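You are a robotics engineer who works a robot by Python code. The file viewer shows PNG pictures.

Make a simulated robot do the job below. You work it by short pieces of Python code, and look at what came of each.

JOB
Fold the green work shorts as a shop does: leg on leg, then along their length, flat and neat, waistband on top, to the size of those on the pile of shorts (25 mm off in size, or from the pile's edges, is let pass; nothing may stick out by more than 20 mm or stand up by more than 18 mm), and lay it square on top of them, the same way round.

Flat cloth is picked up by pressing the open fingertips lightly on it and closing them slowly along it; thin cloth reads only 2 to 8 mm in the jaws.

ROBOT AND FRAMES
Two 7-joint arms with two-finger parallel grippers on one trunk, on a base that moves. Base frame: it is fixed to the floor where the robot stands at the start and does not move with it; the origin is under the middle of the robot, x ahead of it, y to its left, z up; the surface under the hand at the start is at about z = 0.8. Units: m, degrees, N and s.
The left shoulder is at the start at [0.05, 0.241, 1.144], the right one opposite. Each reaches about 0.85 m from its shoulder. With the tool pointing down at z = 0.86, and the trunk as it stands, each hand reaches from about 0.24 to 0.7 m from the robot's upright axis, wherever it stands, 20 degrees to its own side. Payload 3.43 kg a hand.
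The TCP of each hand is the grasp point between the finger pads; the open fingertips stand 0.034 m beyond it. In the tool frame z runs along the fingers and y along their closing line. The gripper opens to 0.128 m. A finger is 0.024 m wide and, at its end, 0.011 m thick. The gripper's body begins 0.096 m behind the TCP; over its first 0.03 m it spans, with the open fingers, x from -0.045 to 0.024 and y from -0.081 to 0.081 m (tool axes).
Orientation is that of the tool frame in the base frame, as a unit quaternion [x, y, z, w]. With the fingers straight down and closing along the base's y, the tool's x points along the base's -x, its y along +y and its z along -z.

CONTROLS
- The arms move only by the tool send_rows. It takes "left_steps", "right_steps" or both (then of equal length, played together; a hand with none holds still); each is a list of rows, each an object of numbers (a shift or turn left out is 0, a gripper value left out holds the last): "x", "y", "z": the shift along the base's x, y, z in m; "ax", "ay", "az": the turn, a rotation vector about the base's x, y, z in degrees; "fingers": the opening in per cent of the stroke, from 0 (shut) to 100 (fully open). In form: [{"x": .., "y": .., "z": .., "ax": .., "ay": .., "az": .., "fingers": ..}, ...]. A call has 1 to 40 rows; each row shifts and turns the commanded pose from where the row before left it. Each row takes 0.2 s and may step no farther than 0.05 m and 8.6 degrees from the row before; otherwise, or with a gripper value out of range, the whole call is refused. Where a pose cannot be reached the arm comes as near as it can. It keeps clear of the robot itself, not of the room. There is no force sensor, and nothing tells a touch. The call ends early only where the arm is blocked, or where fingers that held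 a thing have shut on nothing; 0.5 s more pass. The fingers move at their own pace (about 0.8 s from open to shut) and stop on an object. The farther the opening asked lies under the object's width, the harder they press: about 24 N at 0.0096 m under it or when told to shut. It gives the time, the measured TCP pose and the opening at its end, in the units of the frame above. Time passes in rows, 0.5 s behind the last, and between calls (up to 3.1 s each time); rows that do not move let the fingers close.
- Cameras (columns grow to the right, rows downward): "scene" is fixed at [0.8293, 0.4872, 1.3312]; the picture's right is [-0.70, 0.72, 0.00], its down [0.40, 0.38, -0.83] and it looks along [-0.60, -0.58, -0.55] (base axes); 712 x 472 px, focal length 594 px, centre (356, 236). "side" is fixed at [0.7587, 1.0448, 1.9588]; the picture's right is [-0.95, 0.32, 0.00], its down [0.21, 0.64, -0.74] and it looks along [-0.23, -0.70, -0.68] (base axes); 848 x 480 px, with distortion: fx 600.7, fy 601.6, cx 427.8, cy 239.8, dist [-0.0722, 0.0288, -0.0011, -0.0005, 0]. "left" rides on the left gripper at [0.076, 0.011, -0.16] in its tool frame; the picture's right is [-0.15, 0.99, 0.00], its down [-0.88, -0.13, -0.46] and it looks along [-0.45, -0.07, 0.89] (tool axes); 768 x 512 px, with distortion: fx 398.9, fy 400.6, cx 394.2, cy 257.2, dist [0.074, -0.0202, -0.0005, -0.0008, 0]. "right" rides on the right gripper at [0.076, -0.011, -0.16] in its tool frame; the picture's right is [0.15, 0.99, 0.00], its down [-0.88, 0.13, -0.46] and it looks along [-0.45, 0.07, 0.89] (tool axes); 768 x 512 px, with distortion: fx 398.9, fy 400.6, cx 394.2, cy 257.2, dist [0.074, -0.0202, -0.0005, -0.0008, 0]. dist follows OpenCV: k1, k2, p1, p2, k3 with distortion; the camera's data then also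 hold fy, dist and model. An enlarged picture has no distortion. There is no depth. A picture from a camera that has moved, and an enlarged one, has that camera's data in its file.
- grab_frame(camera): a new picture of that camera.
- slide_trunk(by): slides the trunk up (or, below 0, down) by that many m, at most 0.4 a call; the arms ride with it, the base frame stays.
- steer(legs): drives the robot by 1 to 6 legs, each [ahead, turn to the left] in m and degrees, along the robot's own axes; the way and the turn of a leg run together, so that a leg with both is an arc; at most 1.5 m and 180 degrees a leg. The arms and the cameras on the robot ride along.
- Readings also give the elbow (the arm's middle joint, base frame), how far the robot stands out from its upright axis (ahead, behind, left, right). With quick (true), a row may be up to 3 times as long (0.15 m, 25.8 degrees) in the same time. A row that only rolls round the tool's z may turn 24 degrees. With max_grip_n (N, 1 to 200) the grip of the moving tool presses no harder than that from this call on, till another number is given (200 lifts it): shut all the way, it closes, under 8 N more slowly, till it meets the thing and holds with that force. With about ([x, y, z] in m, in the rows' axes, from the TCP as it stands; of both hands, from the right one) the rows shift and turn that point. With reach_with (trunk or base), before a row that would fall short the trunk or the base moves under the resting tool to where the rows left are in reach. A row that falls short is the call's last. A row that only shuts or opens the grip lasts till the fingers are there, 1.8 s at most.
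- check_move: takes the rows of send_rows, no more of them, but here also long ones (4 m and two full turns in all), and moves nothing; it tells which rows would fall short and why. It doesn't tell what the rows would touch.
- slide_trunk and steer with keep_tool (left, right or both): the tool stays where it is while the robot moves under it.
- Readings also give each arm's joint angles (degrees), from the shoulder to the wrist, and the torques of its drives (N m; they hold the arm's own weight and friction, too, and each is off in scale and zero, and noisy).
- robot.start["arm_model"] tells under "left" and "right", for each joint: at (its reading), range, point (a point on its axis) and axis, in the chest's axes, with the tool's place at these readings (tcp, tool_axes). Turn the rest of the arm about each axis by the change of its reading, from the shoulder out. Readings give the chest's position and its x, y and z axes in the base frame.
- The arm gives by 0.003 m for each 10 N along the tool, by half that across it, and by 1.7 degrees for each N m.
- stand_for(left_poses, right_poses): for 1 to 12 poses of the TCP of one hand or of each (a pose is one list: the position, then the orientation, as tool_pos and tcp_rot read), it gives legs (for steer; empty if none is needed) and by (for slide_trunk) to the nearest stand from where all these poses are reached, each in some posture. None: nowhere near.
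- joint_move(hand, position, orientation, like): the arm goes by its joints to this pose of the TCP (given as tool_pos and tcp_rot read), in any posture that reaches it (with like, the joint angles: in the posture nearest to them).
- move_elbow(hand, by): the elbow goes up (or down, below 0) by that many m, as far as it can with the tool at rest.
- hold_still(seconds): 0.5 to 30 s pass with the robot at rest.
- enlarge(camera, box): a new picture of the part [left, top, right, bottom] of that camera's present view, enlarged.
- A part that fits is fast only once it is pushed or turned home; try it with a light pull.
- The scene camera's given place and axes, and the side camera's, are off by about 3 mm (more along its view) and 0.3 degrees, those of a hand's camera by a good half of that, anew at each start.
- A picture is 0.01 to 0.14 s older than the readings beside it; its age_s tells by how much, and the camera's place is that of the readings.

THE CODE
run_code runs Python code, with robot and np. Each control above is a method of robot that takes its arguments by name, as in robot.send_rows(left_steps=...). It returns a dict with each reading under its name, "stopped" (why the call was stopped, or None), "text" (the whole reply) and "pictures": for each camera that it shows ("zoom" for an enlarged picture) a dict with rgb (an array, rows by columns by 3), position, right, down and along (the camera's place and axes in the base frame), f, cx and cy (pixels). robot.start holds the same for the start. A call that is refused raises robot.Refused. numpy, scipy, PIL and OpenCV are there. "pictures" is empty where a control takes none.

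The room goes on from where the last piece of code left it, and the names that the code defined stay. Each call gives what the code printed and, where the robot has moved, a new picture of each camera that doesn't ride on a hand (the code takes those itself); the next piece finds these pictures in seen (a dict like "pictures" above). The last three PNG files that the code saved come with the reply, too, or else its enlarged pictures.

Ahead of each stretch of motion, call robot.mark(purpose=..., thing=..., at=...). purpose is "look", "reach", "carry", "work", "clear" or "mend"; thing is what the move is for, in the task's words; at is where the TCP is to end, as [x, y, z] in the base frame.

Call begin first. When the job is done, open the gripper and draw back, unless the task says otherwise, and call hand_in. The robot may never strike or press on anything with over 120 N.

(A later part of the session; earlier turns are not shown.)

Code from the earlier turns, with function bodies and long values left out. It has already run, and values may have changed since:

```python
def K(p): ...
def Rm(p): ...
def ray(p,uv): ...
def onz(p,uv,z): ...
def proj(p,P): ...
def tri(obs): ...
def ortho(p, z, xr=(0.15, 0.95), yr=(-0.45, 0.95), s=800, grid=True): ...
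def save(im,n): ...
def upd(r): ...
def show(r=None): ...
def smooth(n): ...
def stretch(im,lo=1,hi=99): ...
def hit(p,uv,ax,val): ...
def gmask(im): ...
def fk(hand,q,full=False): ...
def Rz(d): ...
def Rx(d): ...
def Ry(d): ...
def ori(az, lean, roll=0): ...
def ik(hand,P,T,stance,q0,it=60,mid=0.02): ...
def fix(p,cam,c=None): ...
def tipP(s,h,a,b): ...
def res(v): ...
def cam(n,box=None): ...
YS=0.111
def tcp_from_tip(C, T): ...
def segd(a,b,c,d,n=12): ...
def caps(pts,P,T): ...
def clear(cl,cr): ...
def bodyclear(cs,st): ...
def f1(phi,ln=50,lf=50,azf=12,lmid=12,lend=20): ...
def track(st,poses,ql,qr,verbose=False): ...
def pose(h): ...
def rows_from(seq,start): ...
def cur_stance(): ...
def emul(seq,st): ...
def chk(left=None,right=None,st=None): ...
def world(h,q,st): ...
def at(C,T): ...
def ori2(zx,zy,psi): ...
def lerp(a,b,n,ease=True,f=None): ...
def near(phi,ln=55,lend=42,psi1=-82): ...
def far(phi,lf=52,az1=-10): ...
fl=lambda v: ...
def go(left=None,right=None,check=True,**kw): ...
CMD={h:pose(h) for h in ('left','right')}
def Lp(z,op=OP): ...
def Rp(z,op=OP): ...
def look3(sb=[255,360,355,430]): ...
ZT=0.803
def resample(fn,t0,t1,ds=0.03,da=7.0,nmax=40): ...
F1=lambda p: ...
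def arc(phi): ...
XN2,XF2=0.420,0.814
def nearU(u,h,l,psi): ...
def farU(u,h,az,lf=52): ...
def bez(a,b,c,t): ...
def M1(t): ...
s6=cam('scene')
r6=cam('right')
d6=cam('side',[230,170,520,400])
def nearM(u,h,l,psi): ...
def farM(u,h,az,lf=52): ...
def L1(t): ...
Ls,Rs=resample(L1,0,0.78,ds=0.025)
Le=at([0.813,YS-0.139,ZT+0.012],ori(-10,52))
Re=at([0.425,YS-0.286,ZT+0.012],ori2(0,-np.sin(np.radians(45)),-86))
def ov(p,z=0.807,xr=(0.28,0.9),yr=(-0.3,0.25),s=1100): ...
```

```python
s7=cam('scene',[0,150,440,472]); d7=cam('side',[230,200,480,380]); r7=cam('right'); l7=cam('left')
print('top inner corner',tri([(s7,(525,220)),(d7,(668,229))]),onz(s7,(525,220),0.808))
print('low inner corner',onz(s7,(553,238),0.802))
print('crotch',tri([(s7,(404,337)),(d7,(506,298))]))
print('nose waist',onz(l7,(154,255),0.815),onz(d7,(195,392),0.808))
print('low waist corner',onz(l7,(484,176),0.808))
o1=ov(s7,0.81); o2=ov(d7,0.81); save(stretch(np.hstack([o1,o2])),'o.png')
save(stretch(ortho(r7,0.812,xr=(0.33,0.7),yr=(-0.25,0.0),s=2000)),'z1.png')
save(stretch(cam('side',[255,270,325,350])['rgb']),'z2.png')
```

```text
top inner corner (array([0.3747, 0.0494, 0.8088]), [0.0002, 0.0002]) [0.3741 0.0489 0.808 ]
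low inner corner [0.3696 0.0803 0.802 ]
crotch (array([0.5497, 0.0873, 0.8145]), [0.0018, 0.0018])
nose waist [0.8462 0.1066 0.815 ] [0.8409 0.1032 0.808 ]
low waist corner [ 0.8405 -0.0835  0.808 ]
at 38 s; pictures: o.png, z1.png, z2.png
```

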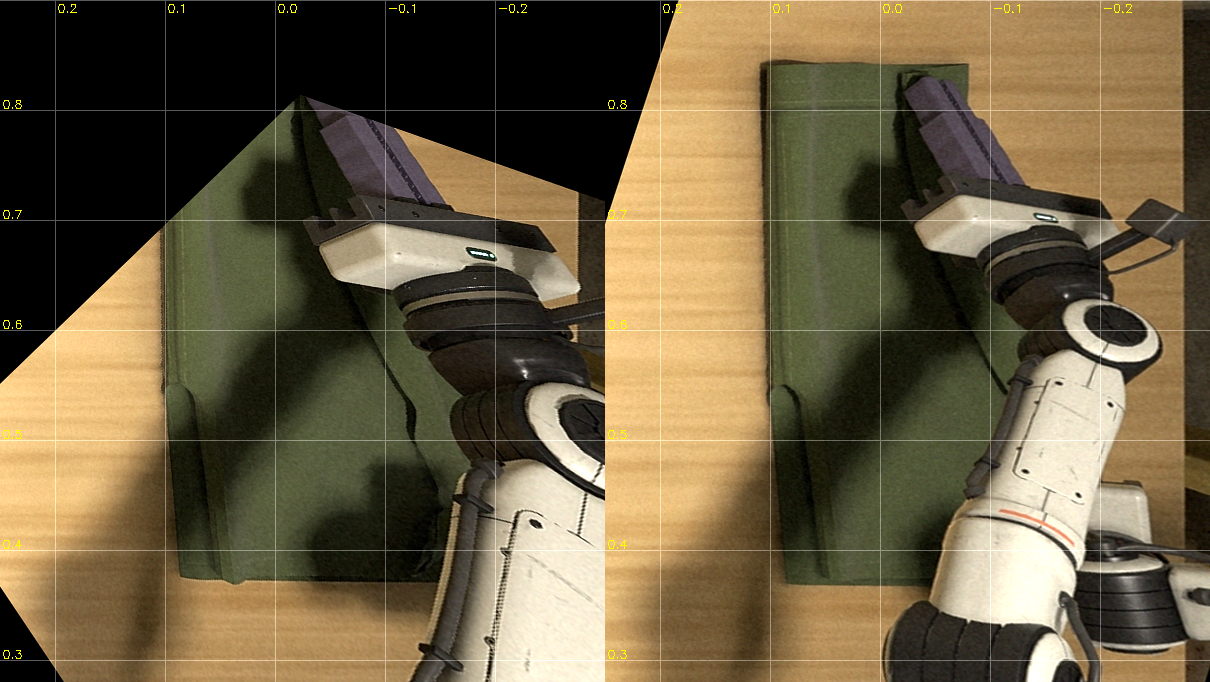

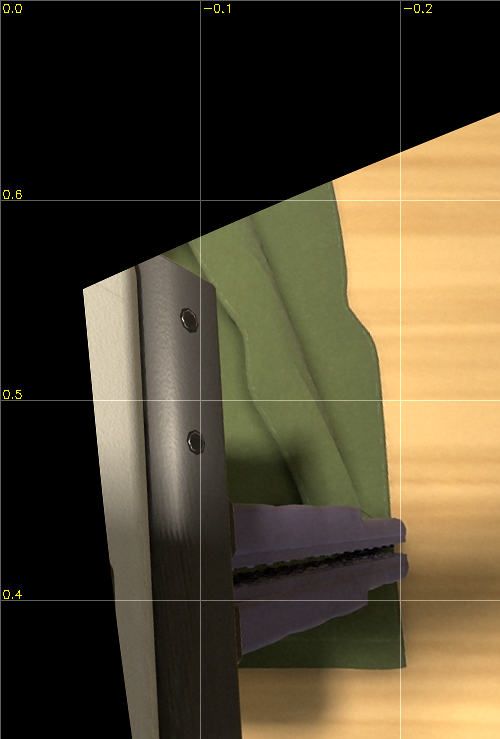

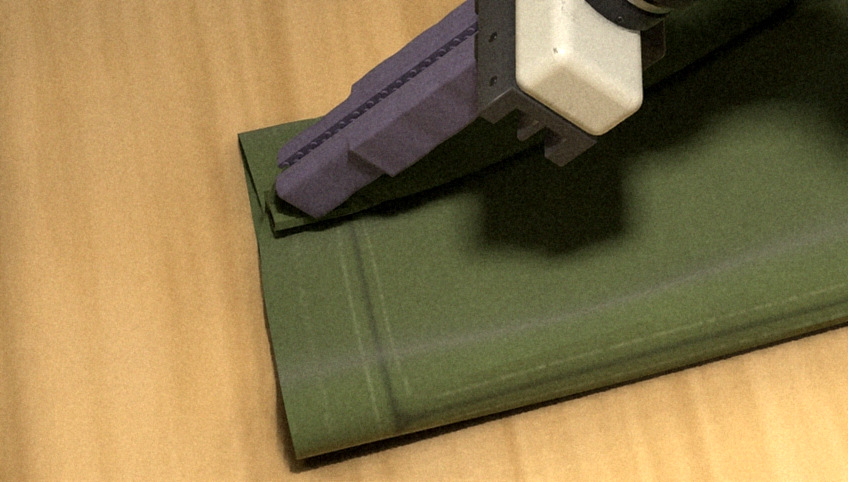

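```python
XN2=0.423
def M2(t):
    un,hn=bez((0.286,0.012),(0.09,0.20),(-0.018,0.286),t); uf,hf=bez((0.139,0.012),(0.05,0.10),(-0.009,0.1436),t)
    return farM(uf,hf,-10*(1-t)),nearM(un,hn,-45+42*t,-86+56*t)
Ls,Rs=resample(M2,0,1,ds=0.033); print(len(Ls))
robot.mark(purpose='mend',thing='green work shorts: lift the top leg to lay it again',at=fl(Rs[-1][0]))
r=go(Ls,Rs)
s8=cam('scene'); d8=cam('side',[230,170,520,400]); save(stretch(d8['rgb']),'z1.png')
```

```text
15
left err mm [ 0.3  0.2 -0.2] deg [-0.1  -0.1   0.21] tip [0.8144 0.1202 0.9464] w 0.0045 q [102.4, 7.1, -115.3, 69.0, -122.5, 46.2, 76.5] tau [15.83, 0.26, 5.54, -2.21, -0.63, -0.27, 0.14]
right err mm [0.7 0.5 0.1] deg [-0.05  0.11 -0.02] tip [0.4236 0.1295 1.0891] w 0.0036 q [121.5, -1.0, -86.3, 79.5, 121.0, -101.1, -57.3] tau [11.49, 3.7, 5.91, -3.81, 0.25, -0.07, 0.0]
t 41.3
at 41 s; pictures: scene, side, z1.png
```

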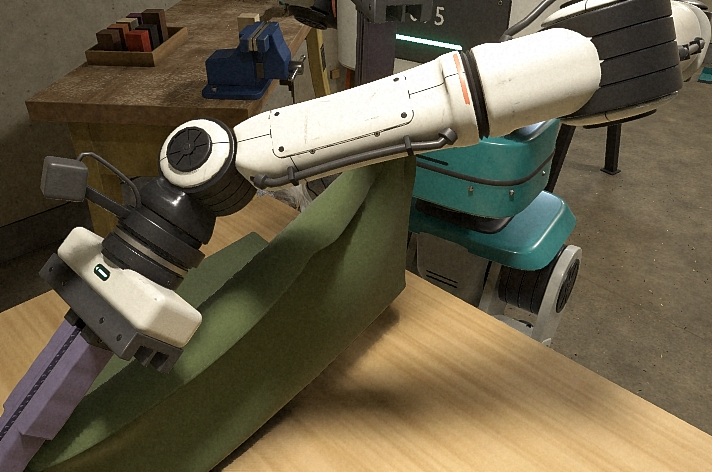

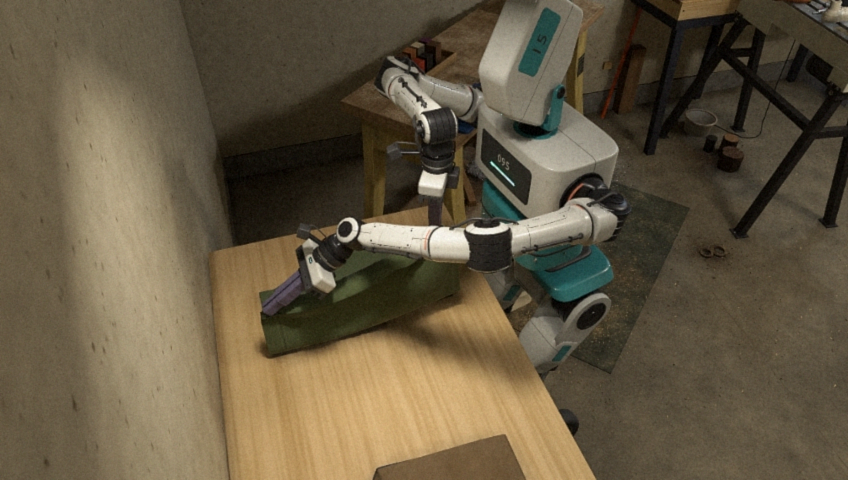

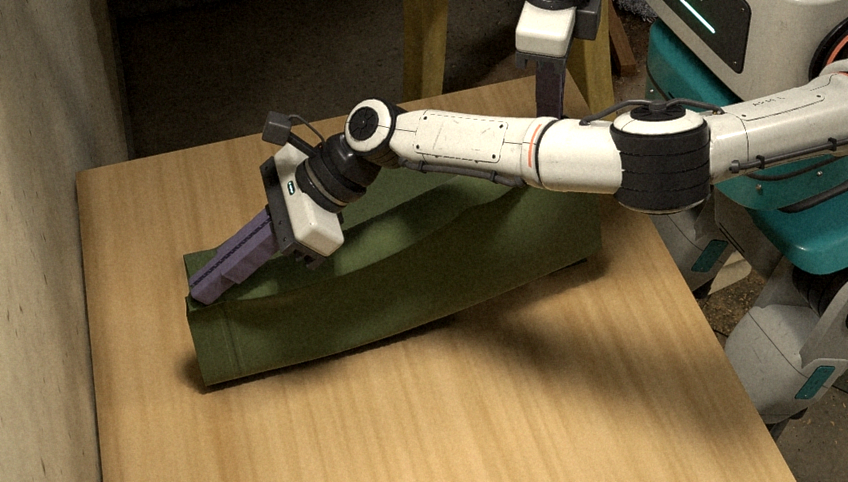

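```python
s8=cam('scene',[300,200,460,340]); d8=cam('side',[400,250,490,330]); r8=cam('right')
save(stretch(s8['rgb']),'z1.png'); save(stretch(d8['rgb']),'z2.png'); save(r8['rgb'],'r.png')
```

```text
at 43 s; pictures: z1.png, z2.png, r.png
```

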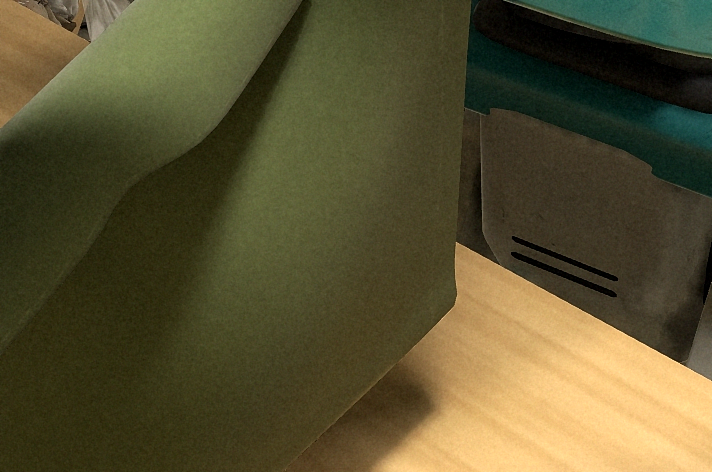

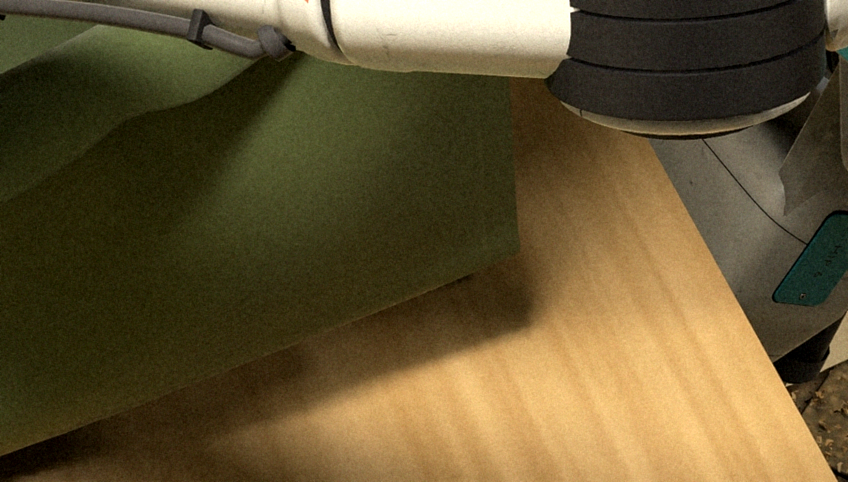

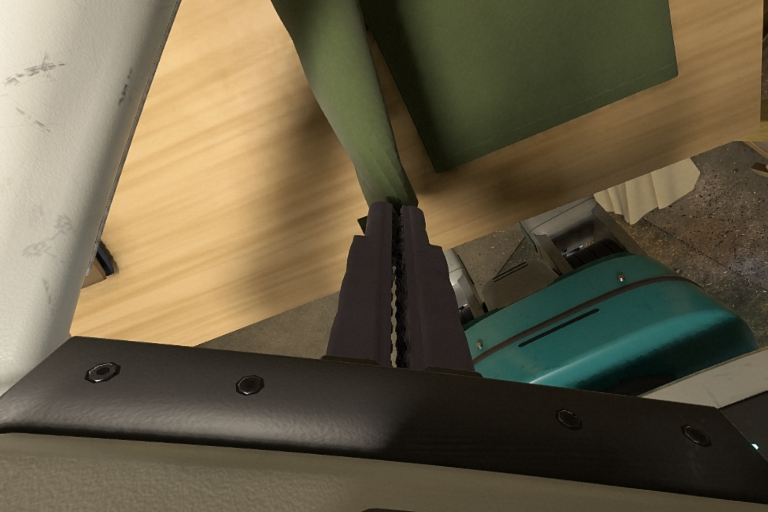

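```python
print('inner corner',tri([(s8,(456,303)),(d8,(521,250))]))
print('lower leg',onz(r8,(437,173),0.803),onz(r8,(678,75),0.803))
```

```text
inner corner (array([0.3648, 0.1285, 0.8658]), [0.001, 0.001])
lower leg [0.3675 0.0753 0.803 ] [ 0.3651 -0.2041  0.803 ]
at 43 s; pictures: none, as the robot has not moved
```

```python
def L2(t):
    un=np.interp(t,[0,0.2,1],[-0.018,0.036,0.250]); hn=np.interp(t,[0,0.2,1],[0.286,0.228,0.013])
    uf=np.interp(t,[0,0.2,1],[-0.009,0.017,0.122]); hf=np.interp(t,[0,0.2,1],[0.1436,0.116,0.013])
    return farM(uf,hf,-8*t),nearM(un,hn,np.interp(t,[0,0.9],[-3,-45]),np.interp(t,[0,0.9],[-30,-86]))
Ls,Rs=resample(L2,0,1,ds=0.025); print(len(Ls))
robot.mark(purpose='work',thing='green work shorts: lay left leg on right leg',at=fl(Rs[-1][0]))
r=go(Ls,Rs)
s9=cam('scene',[0,150,440,472]); d9=cam('side',[230,200,480,380]); r9=cam('right')
save(stretch(np.hstack([ov(s9,0.81),ov(d9,0.81)])),'o.png'); save(stretch(s9['rgb']),'z2.png'); save(np.vstack([r9['rgb'],cam('left')['rgb']]),'r.png')
```

```text
17
left err mm [-0.1 -0.   0.1] deg [ 0.01 -0.31  0.36] tip [ 0.8141 -0.0109  0.8162] w 0.0045 q [83.6, -14.2, -118.9, 43.0, -130.6, 36.5, 77.4] tau [14.99, -0.89, 3.68, -0.98, -0.44, -0.37, 0.13]
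right err mm [1.  0.1 0.5] deg [ 0.41 -0.1   0.34] tip [ 0.4241 -0.1386  0.8164] w 0.0036 q [107.1, 1.5, -131.8, 109.0, 107.7, -89.5, 8.4] tau [10.89, 1.34, 4.23, -1.1, 0.5, -0.54, 0.13]
t 46.7
at 47 s; pictures: scene, side, o.png, z2.png, r.png
```

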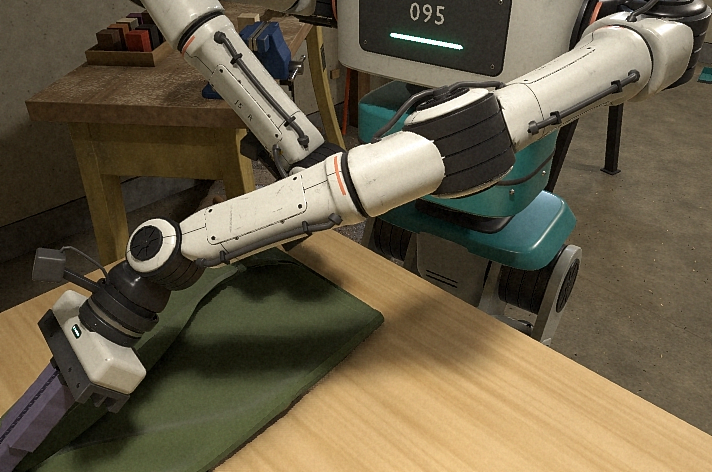

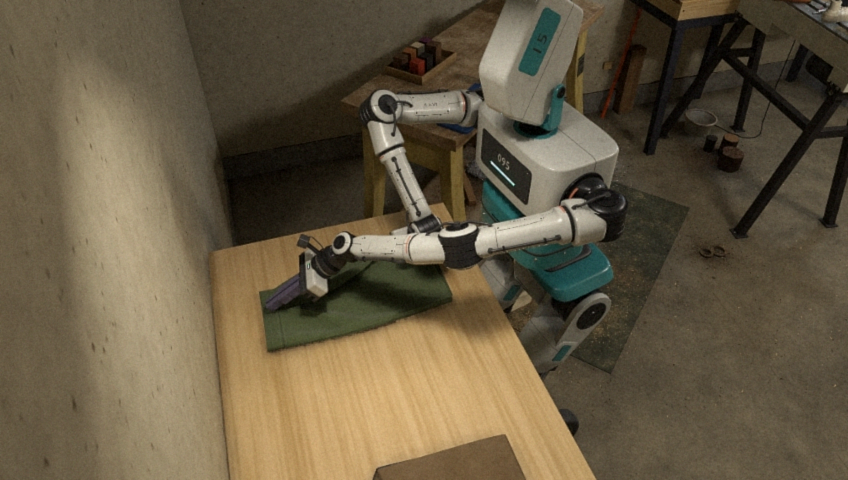

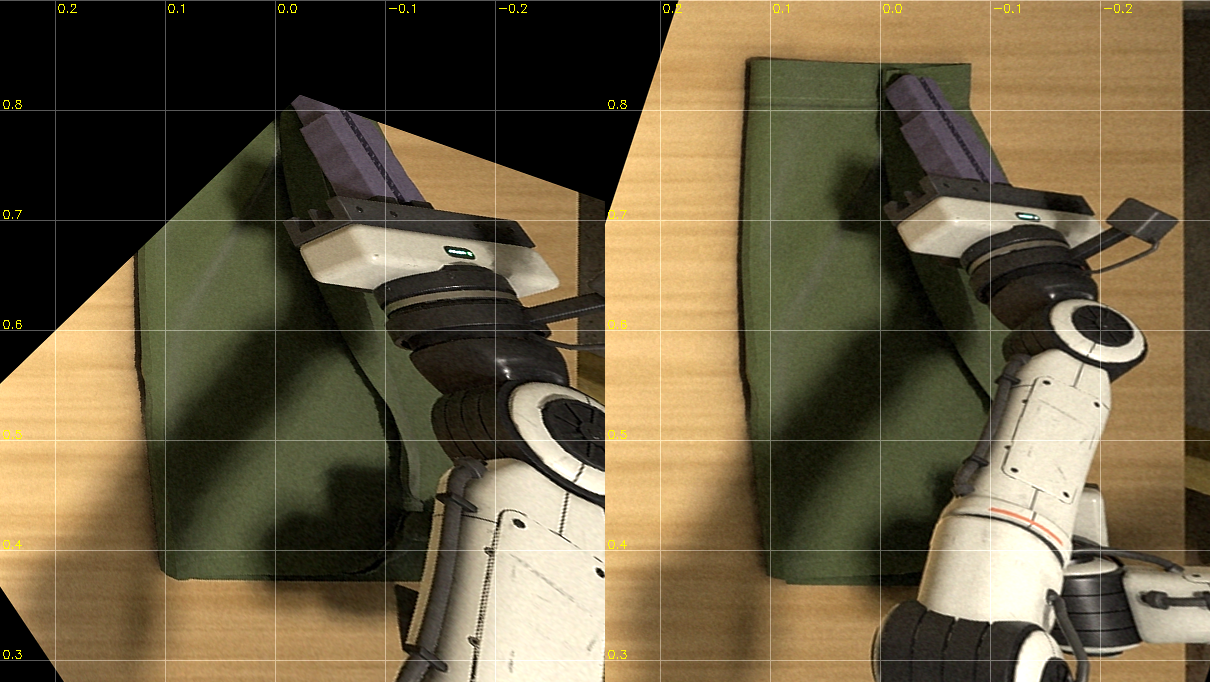

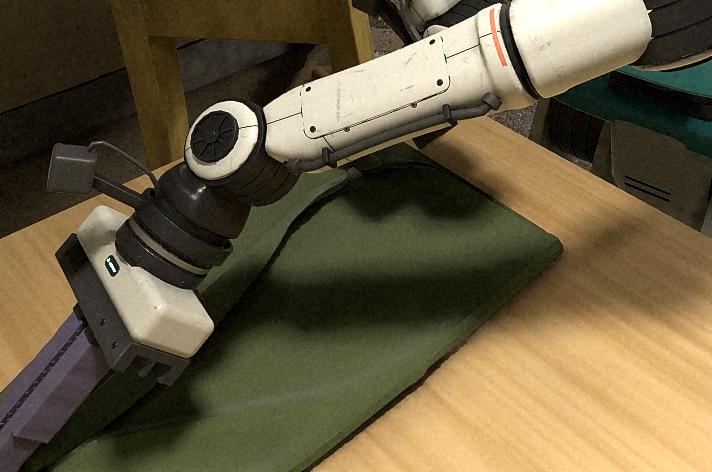

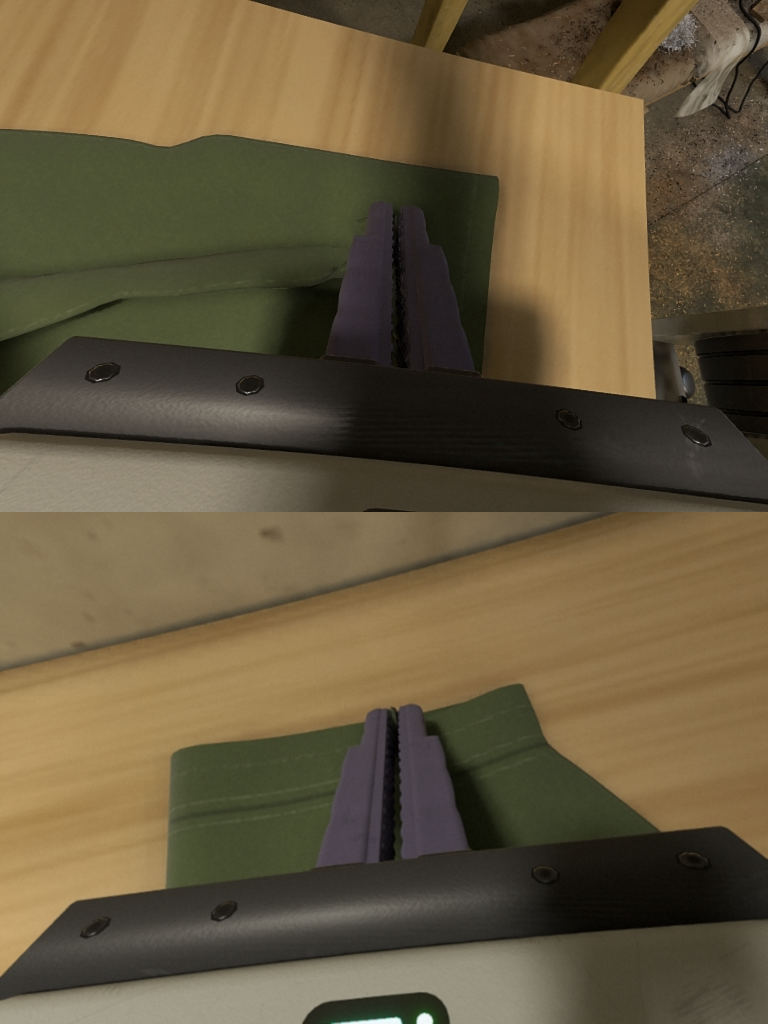

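```python
r=go(lerp(CMD['left'],farM(0.129,0.013,-9),3),lerp(CMD['right'],nearM(0.266,0.013,-45,-86),3))
s9=cam('scene',[200,250,420,440]); d9=cam('side',[230,200,480,380]); r9=cam('right')
save(stretch(np.hstack([ov(cam('scene'),0.81),ov(d9,0.81)])),'o.png'); save(stretch(s9['rgb']),'z2.png'); save(stretch(cam('side',[350,260,470,340])['rgb']),'z1.png')
```

```text
left err mm [-0.4 -0.4  0. ] deg [ 0.19 -0.37  0.43] tip [ 0.8138 -0.0182  0.8161] w 0.0045 q [83.3, -15.1, -118.7, 41.8, -129.9, 35.9, 75.8] tau [14.34, -1.59, 3.54, -1.29, -0.38, -0.44, 0.09]
right err mm [1.3 0.6 0.8] deg [ 0.37 -0.21  0.29] tip [ 0.4245 -0.1542  0.8167] w 0.0036 q [106.9, 4.6, -132.0, 111.6, 105.5, -90.0, 9.0] tau [10.17, 1.51, 3.11, -1.5, 0.48, -0.62, -0.04]
t 48.4
at 48 s; pictures: scene, side, o.png, z2.png, z1.png
```

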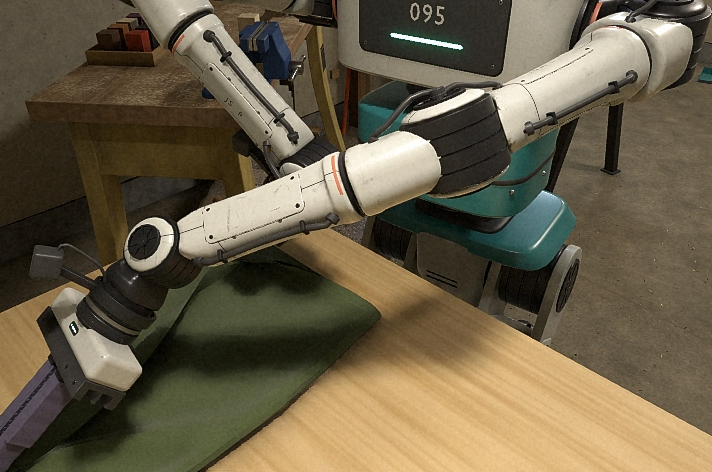

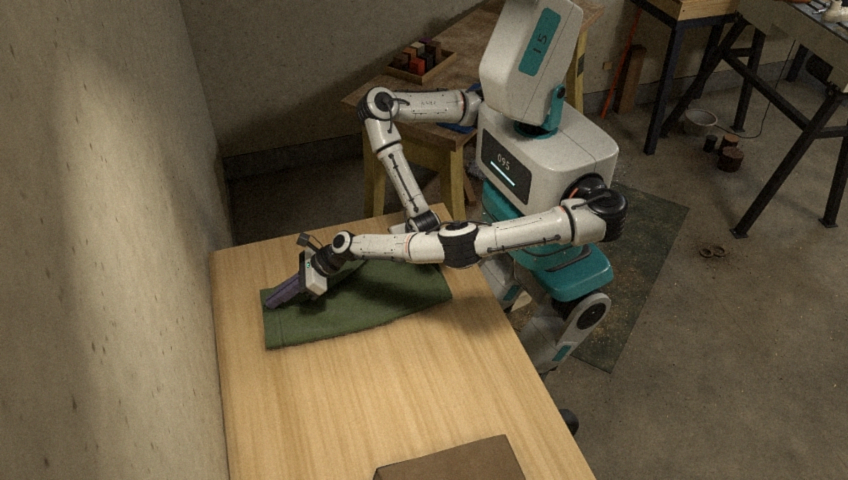

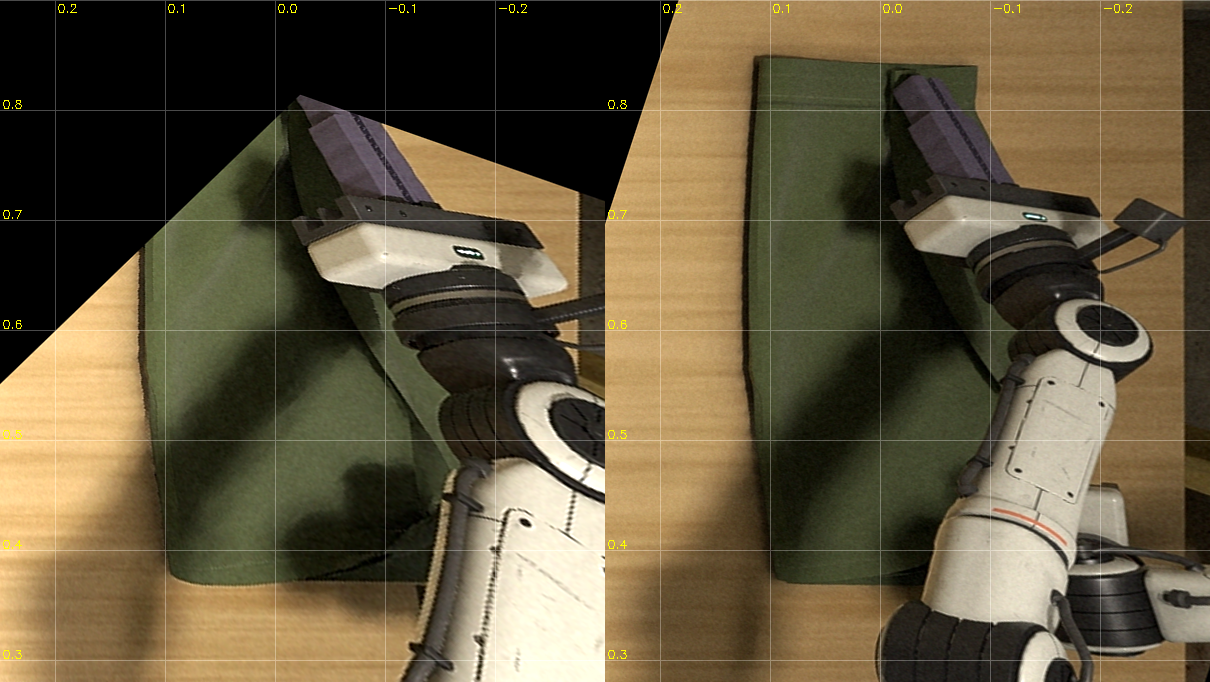

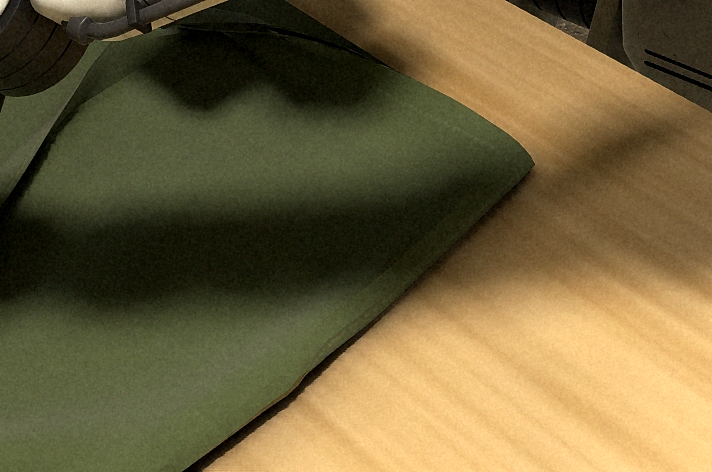

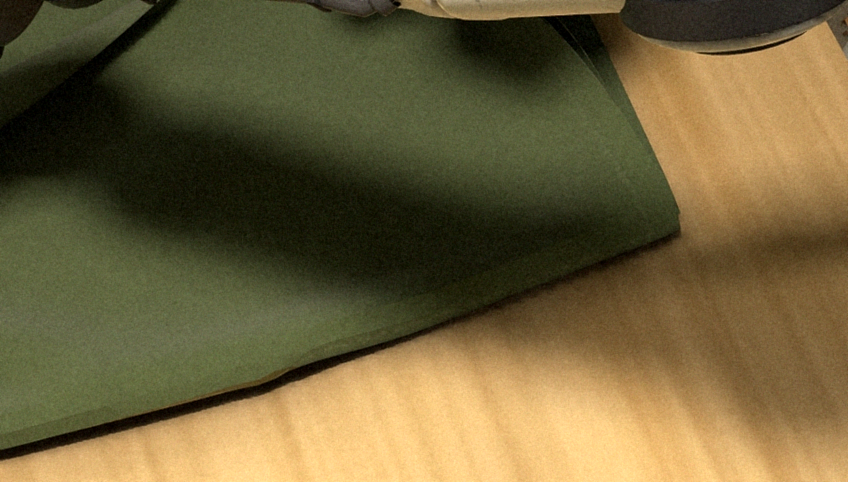

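```python
r=go([farM(0.129,0.021,-9),farM(0.133,0.024,-9),farM(0.136,0.024,-9)],[nearM(0.266,0.021,-45,-86),nearM(0.272,0.024,-45,-86),nearM(0.277,0.024,-45,-86)])
s9=cam('scene',[200,250,420,440]); d9=cam('side',[230,200,480,380]); r9=cam('right')
save(stretch(np.hstack([ov(cam('scene'),0.81),ov(d9,0.81)])),'o.png'); save(stretch(s9['rgb']),'z2.png'); save(np.vstack([r9['rgb'],cam('left')['rgb']]),'r.png')
```

```text
left err mm [-0.5 -0.  -0.6] deg [ 0.1  -0.26  0.38] tip [ 0.8136 -0.0249  0.8265] w 0.0045 q [84.3, -15.6, -117.8, 41.9, -128.6, 36.9, 74.7] tau [15.34, -0.59, 3.63, -1.32, -0.5, -0.43, 0.08]
right err mm [1.1 0.1 0.2] deg [ 0.37 -0.06  0.23] tip [ 0.4242 -0.1657  0.8271] w 0.0036 q [108.7, 6.9, -131.9, 114.2, 105.5, -90.4, 8.7] tau [11.28, 0.72, 4.19, -0.76, 0.4, -1.0, 0.09]
t 49.6
at 50 s; pictures: scene, side, o.png, z2.png, r.png
```

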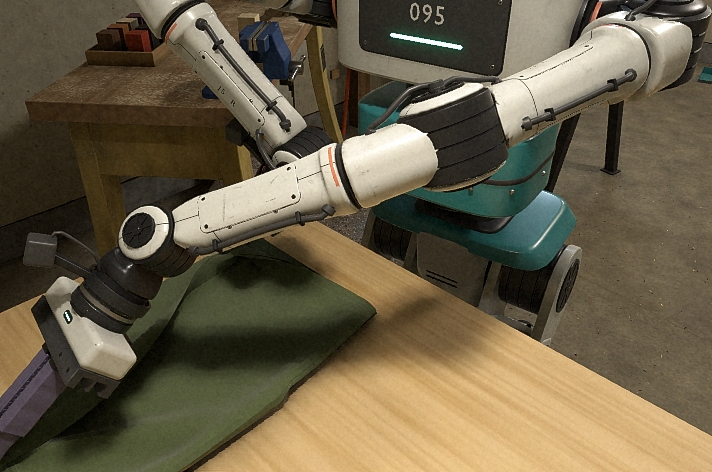

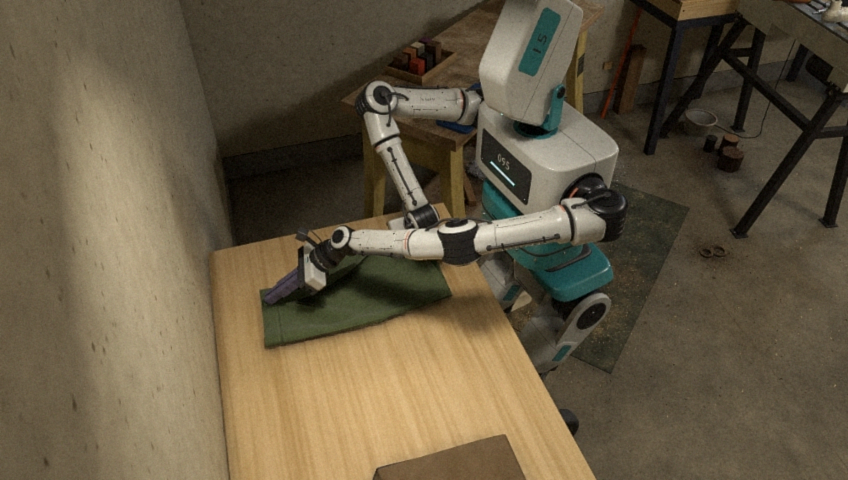

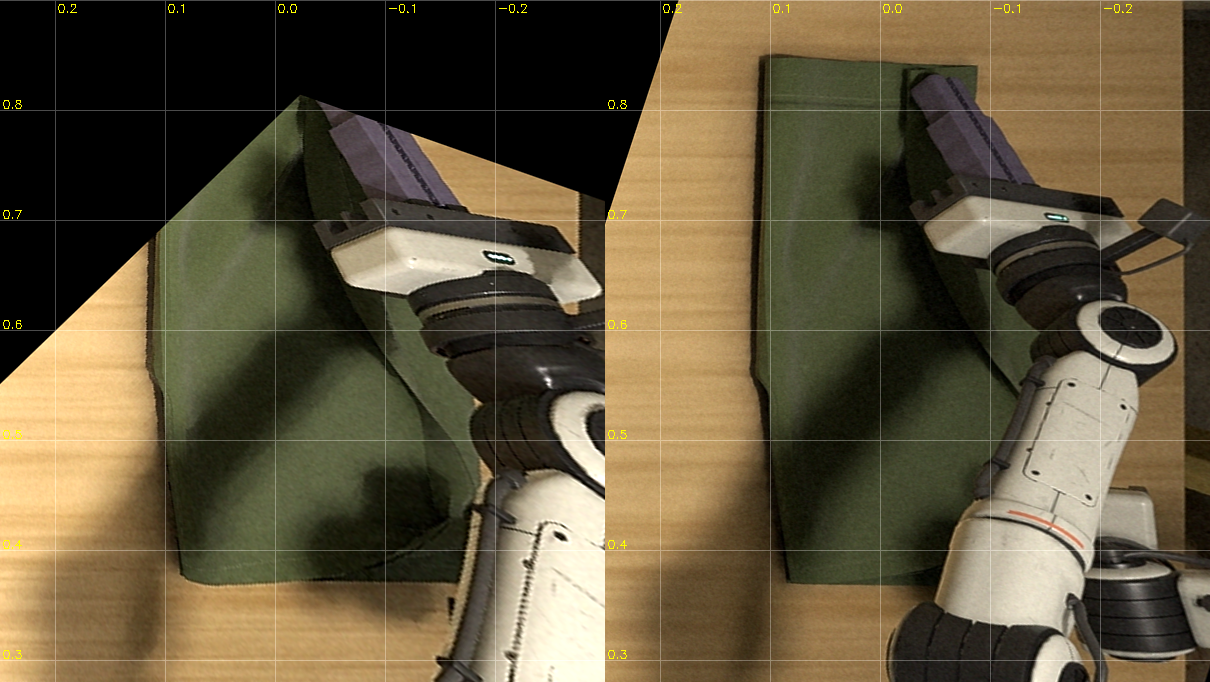

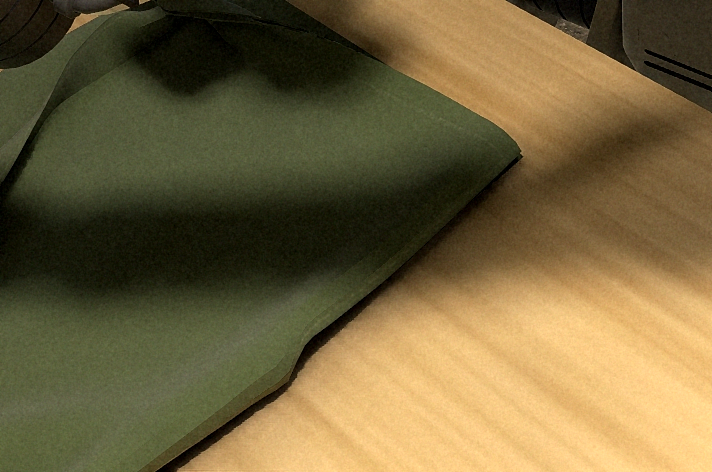

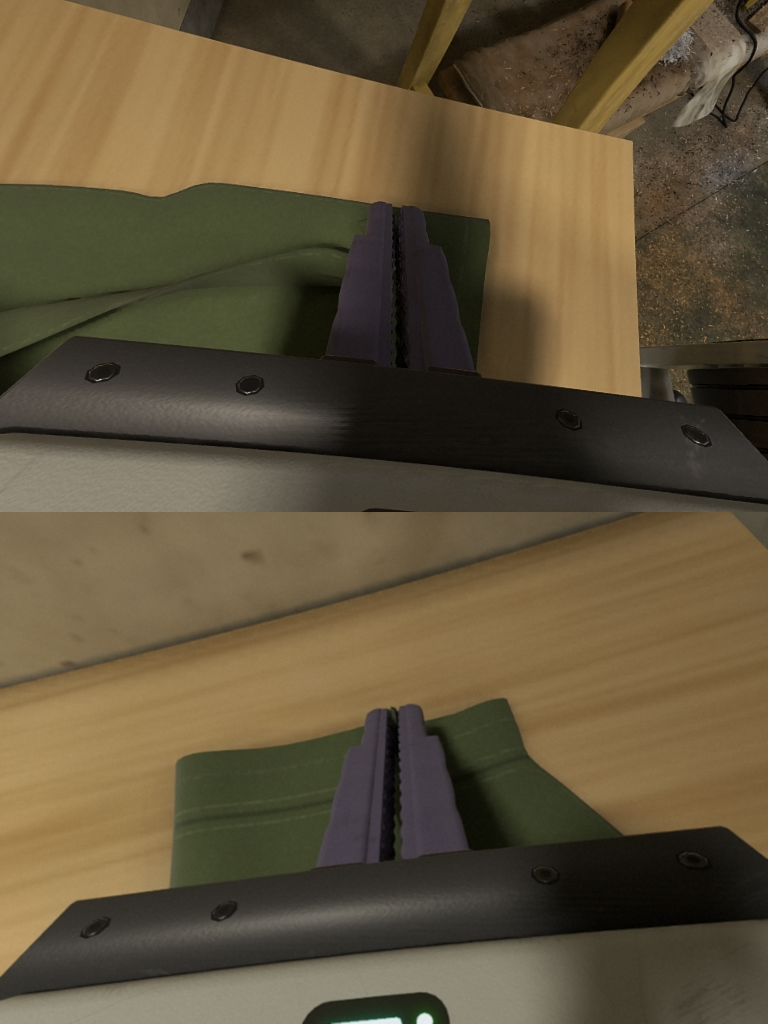

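```python
robot.mark(purpose='clear',thing='green work shorts',at=fl(nearM(0.277,0.02,-45,-86)[0]))
Ls=[];Rs=[]
for t,o in ((0,0.02),(0.15,0.035),(0.45,0.05),(0.8,0.05),(1,0.05)):
    P,T=farM(0.136+0.024*t,0.024-0.004*t,-9-3*t); Ls.append((P,T,o))
    P,T=nearM(0.277+0.004*t,0.024-0.004*t,-45,-86); Rs.append((P+[-0.026*t,0,0],T,o))
r=go(Ls,Rs)
s9=cam('scene',[0,150,440,472]); d9=cam('side',[230,200,480,380]); r9=cam('right')
save(stretch(d9['rgb']),'o.png'); save(stretch(s9['rgb']),'z2.png'); save(np.vstack([r9['rgb'],cam('left')['rgb']]),'r.png')
```

```text
left err mm [-0.3 -0.1 -0.5] deg [-0.19 -0.23  0.29] tip [ 0.8138 -0.0491  0.8226] w 0.0504 q [77.7, -17.2, -104.2, 36.3, -135.6, 37.3, 63.2] tau [14.54, -2.08, 3.49, 0.39, -0.35, -0.53, 0.11]
right err mm [ 0.9 -0.4  0.1] deg [ 0.34 -0.18  0.37] tip [ 0.3981 -0.1702  0.823 ] w 0.0498 q [108.0, 6.2, -131.6, 118.7, 105.4, -89.2, 14.0] tau [10.51, 1.06, 3.75, -1.27, 0.35, -0.81, 0.07]
t 51.9
at 52 s; pictures: scene, side, o.png, z2.png, r.png
```

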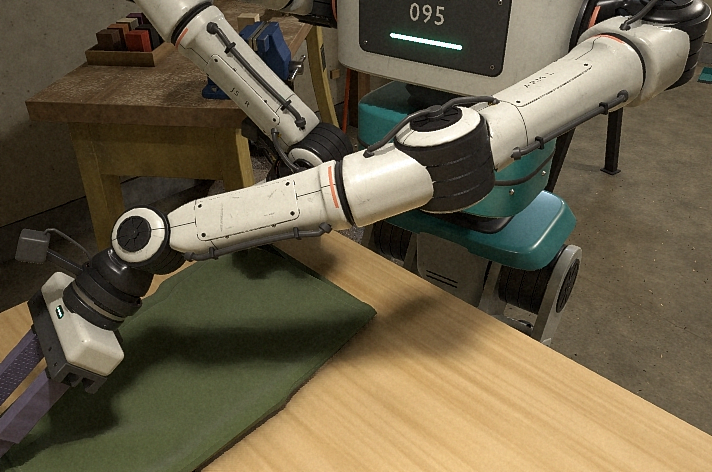

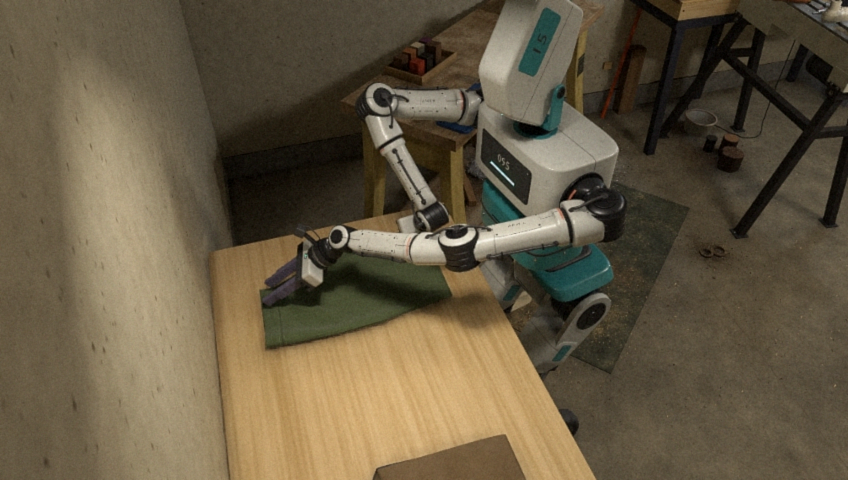

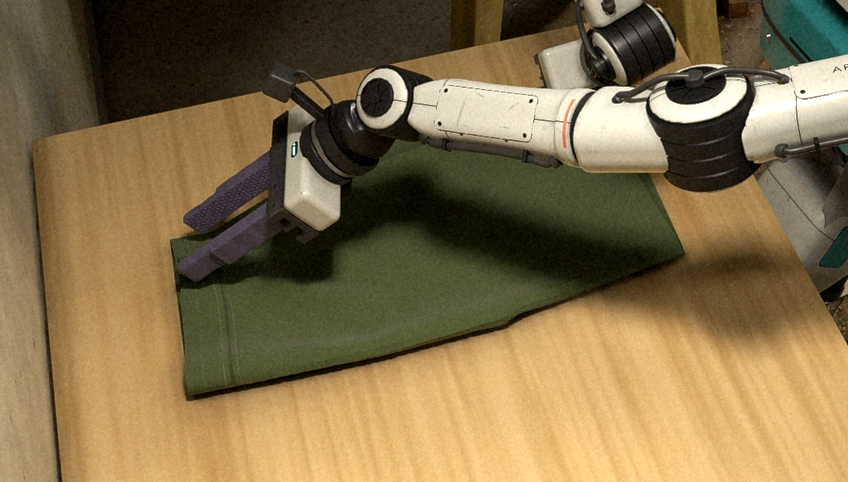

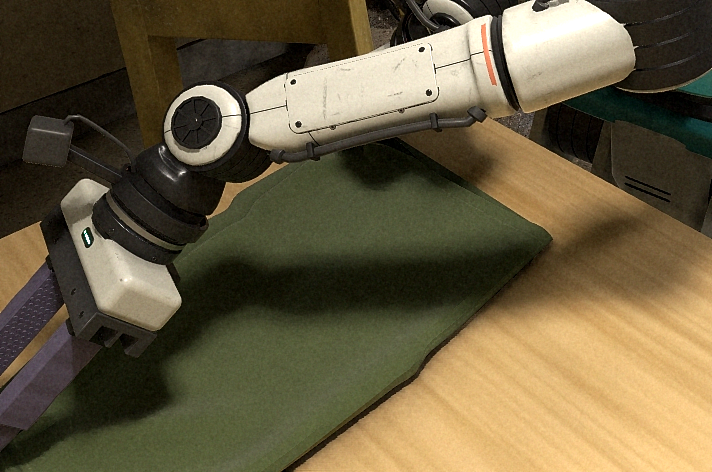

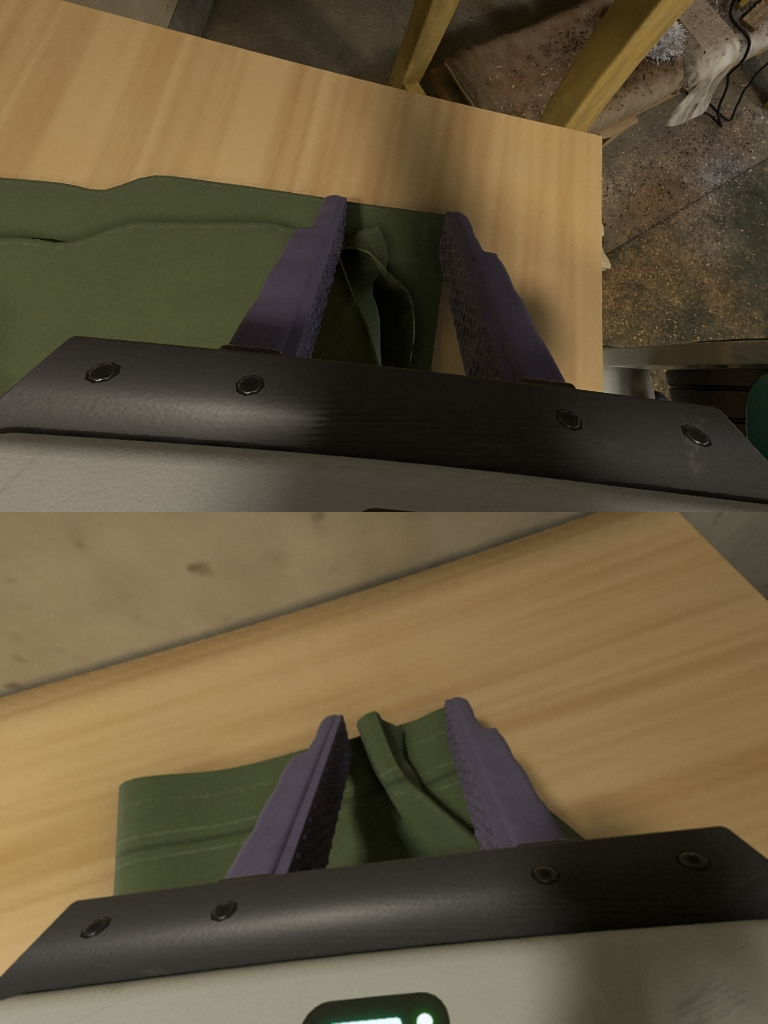

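```python
save(stretch(cam('right',[250,170,500,370])['rgb']),'r.png'); save(stretch(cam('left',[260,160,540,360])['rgb']),'l.png'); save(stretch(cam('side',[250,265,330,325])['rgb']),'z1.png')
for dy,az in ((0.02,-15),(0.03,-20),(0.04,-25),(0.05,-30)):
    print(dy,chk(left=[farM(0.16+dy,0.017,az,55)]))
```

```text
0.02 left hand would fall short: row 1 (row 1: the arm would meet the robot's body; short by 0.018 m and 4.0 degrees; the last pose is in reach with the trunk moved by -0.05 m; with reach_with the robot looks for a place from which the rows are in reach)
0.03 left hand would fall short: row 1 (row 1: the arm would meet the robot's body; short by 0.02 m and 6.0 degrees; the last pose is in reach with the trunk moved by -0.05 m; with reach_with the robot looks for a place from which the rows are in reach)
0.04 left hand would fall short: row 1 (row 1: the arm would meet the robot's body; short by 0.016 m and 6.0 degrees; the last pose is in reach with the trunk moved by -0.05 m; with reach_with the robot looks for a place from which the rows are in reach)
0.05 left hand would fall short: row 1 (row 1: the arm would meet the robot's body; short by 0.022 m and 9.0 degrees; the last pose is in reach with the trunk moved by -0.05 m; with reach_with the robot looks for a place from which the rows are in reach)
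at 52 s; pictures: scene, side, r.png, l.png, z1.png
```

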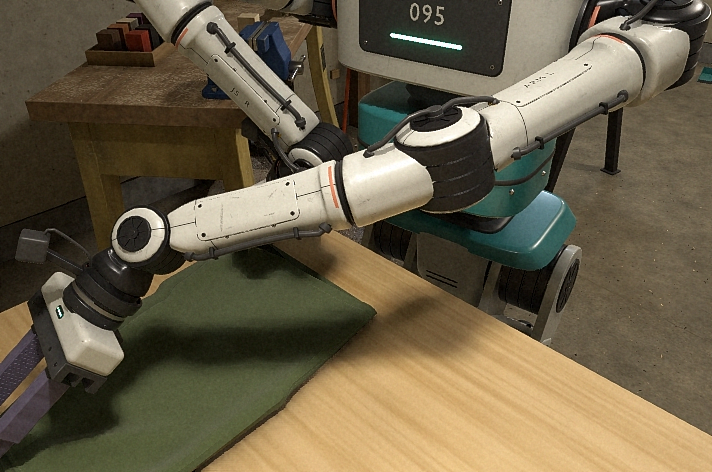

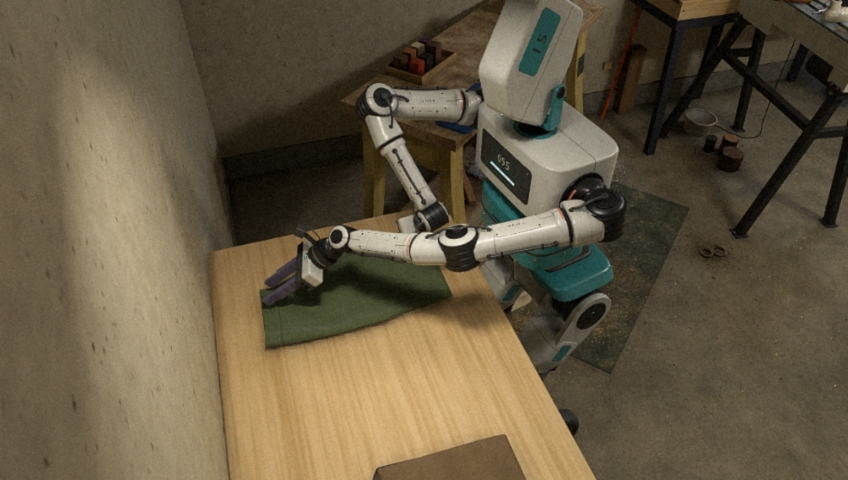

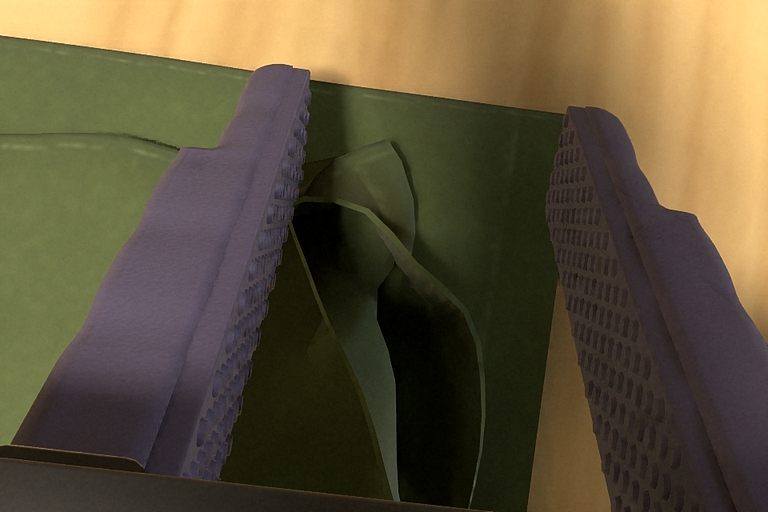

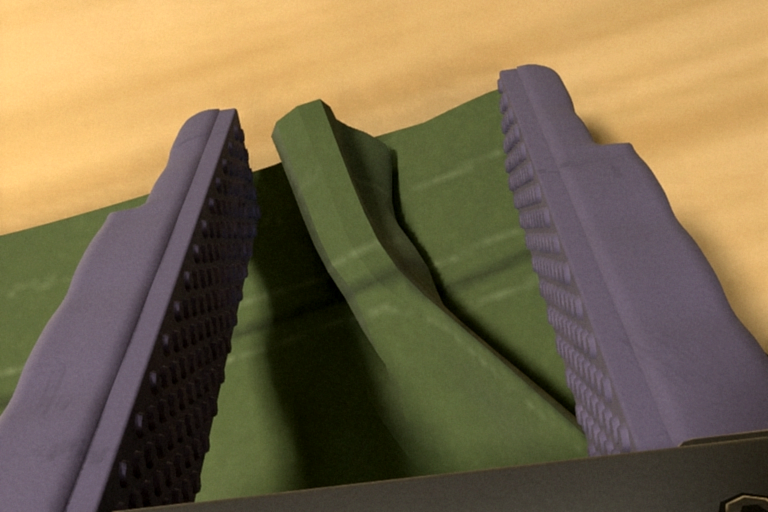

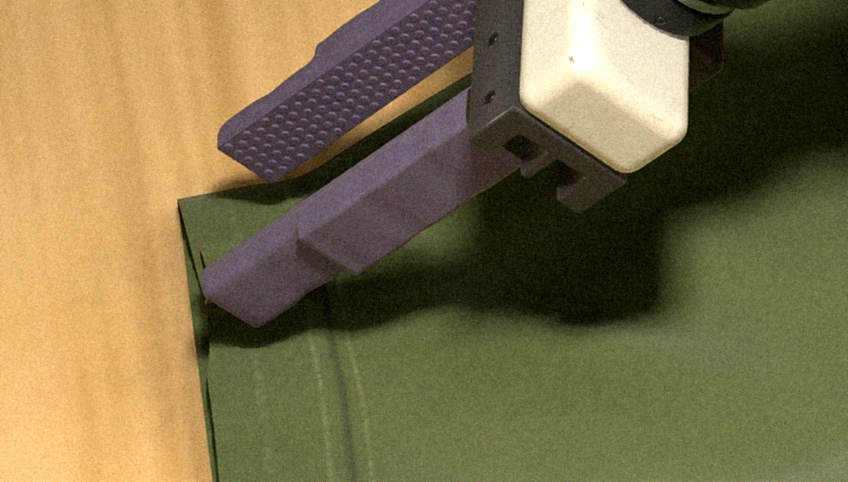

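```python
def lowest(T,op):
    c=np.array([[a,b*(op/2+e),0.034] for a in (-.012,.012) for b in (-1,1) for e in (0,0.011)]); return (c@T.T)[:,2].min()
def padpose(C,T,op,side,zlow):
    # C: xy of the pad-side tip corner of the finger on 'side' (sign along tool y); zlow: height of the hand's lowest corner
    v=T@np.array([-0.012,side*op/2,0.034]); return (np.array([C[0]-v[0],C[1]-v[1],zlow-lowest(T,op)]),T,op)
Tl_=CMD['left'][1]; Tr_=CMD['right'][1]; print('left tool y',Tl_[:,1],'right tool y',Tr_[:,1])
def strokeL(t):
    T=Rx(-24*min(1,t*1.5))@ori(-12,52+5*min(1,t*1.5)); return padpose((0.819+0.006*min(1,2*t),-0.025-0.07*t),T,0.05,-1,np.interp(t,[0,0.25,1],[0.822,0.813,0.809]))
def strokeR(t):
    T=Ry(18*min(1,t*1.5))@ori2(0,-np.sin(np.radians(45-8*t)),-86); return padpose((0.423-0.068*t,-0.169-0.014*t),T,0.05,-1,np.interp(t,[0,0.25,1],[0.823,0.814,0.809]))
print(strokeL(0)[0],CMD['left'][0],strokeR(0)[0],CMD['right'][0]); print(strokeL(1)[1][:,2],strokeR(1)[1][:,2])
Ls=[strokeL(t) for t in smooth(9)[1:]]; Rs=[strokeR(t) for t in smooth(9)[1:]]
print(chk(Ls,Rs))
```

```text
left tool y [-0.2079 -0.9781  0.    ] right tool y [-0.9976 -0.0493  0.0493]
[ 0.7948 -0.0454  0.8524] [ 0.795  -0.045   0.8534] [ 0.3989 -0.1547  0.8573] [ 0.3978 -0.1544  0.8555]
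[ 0.8203 -0.3808 -0.4266] [-0.2468 -0.6018 -0.7595]
left hand would fall short: row 7, 8, 9 (row 7: the arm would meet the robot's body; short by 0.003 m and 0.0 degrees; the last pose is in reach with the trunk moved by -0.05 m; with reach_with the robot looks for a place from which the rows are in reach)
at 52 s; pictures: scene, side
```

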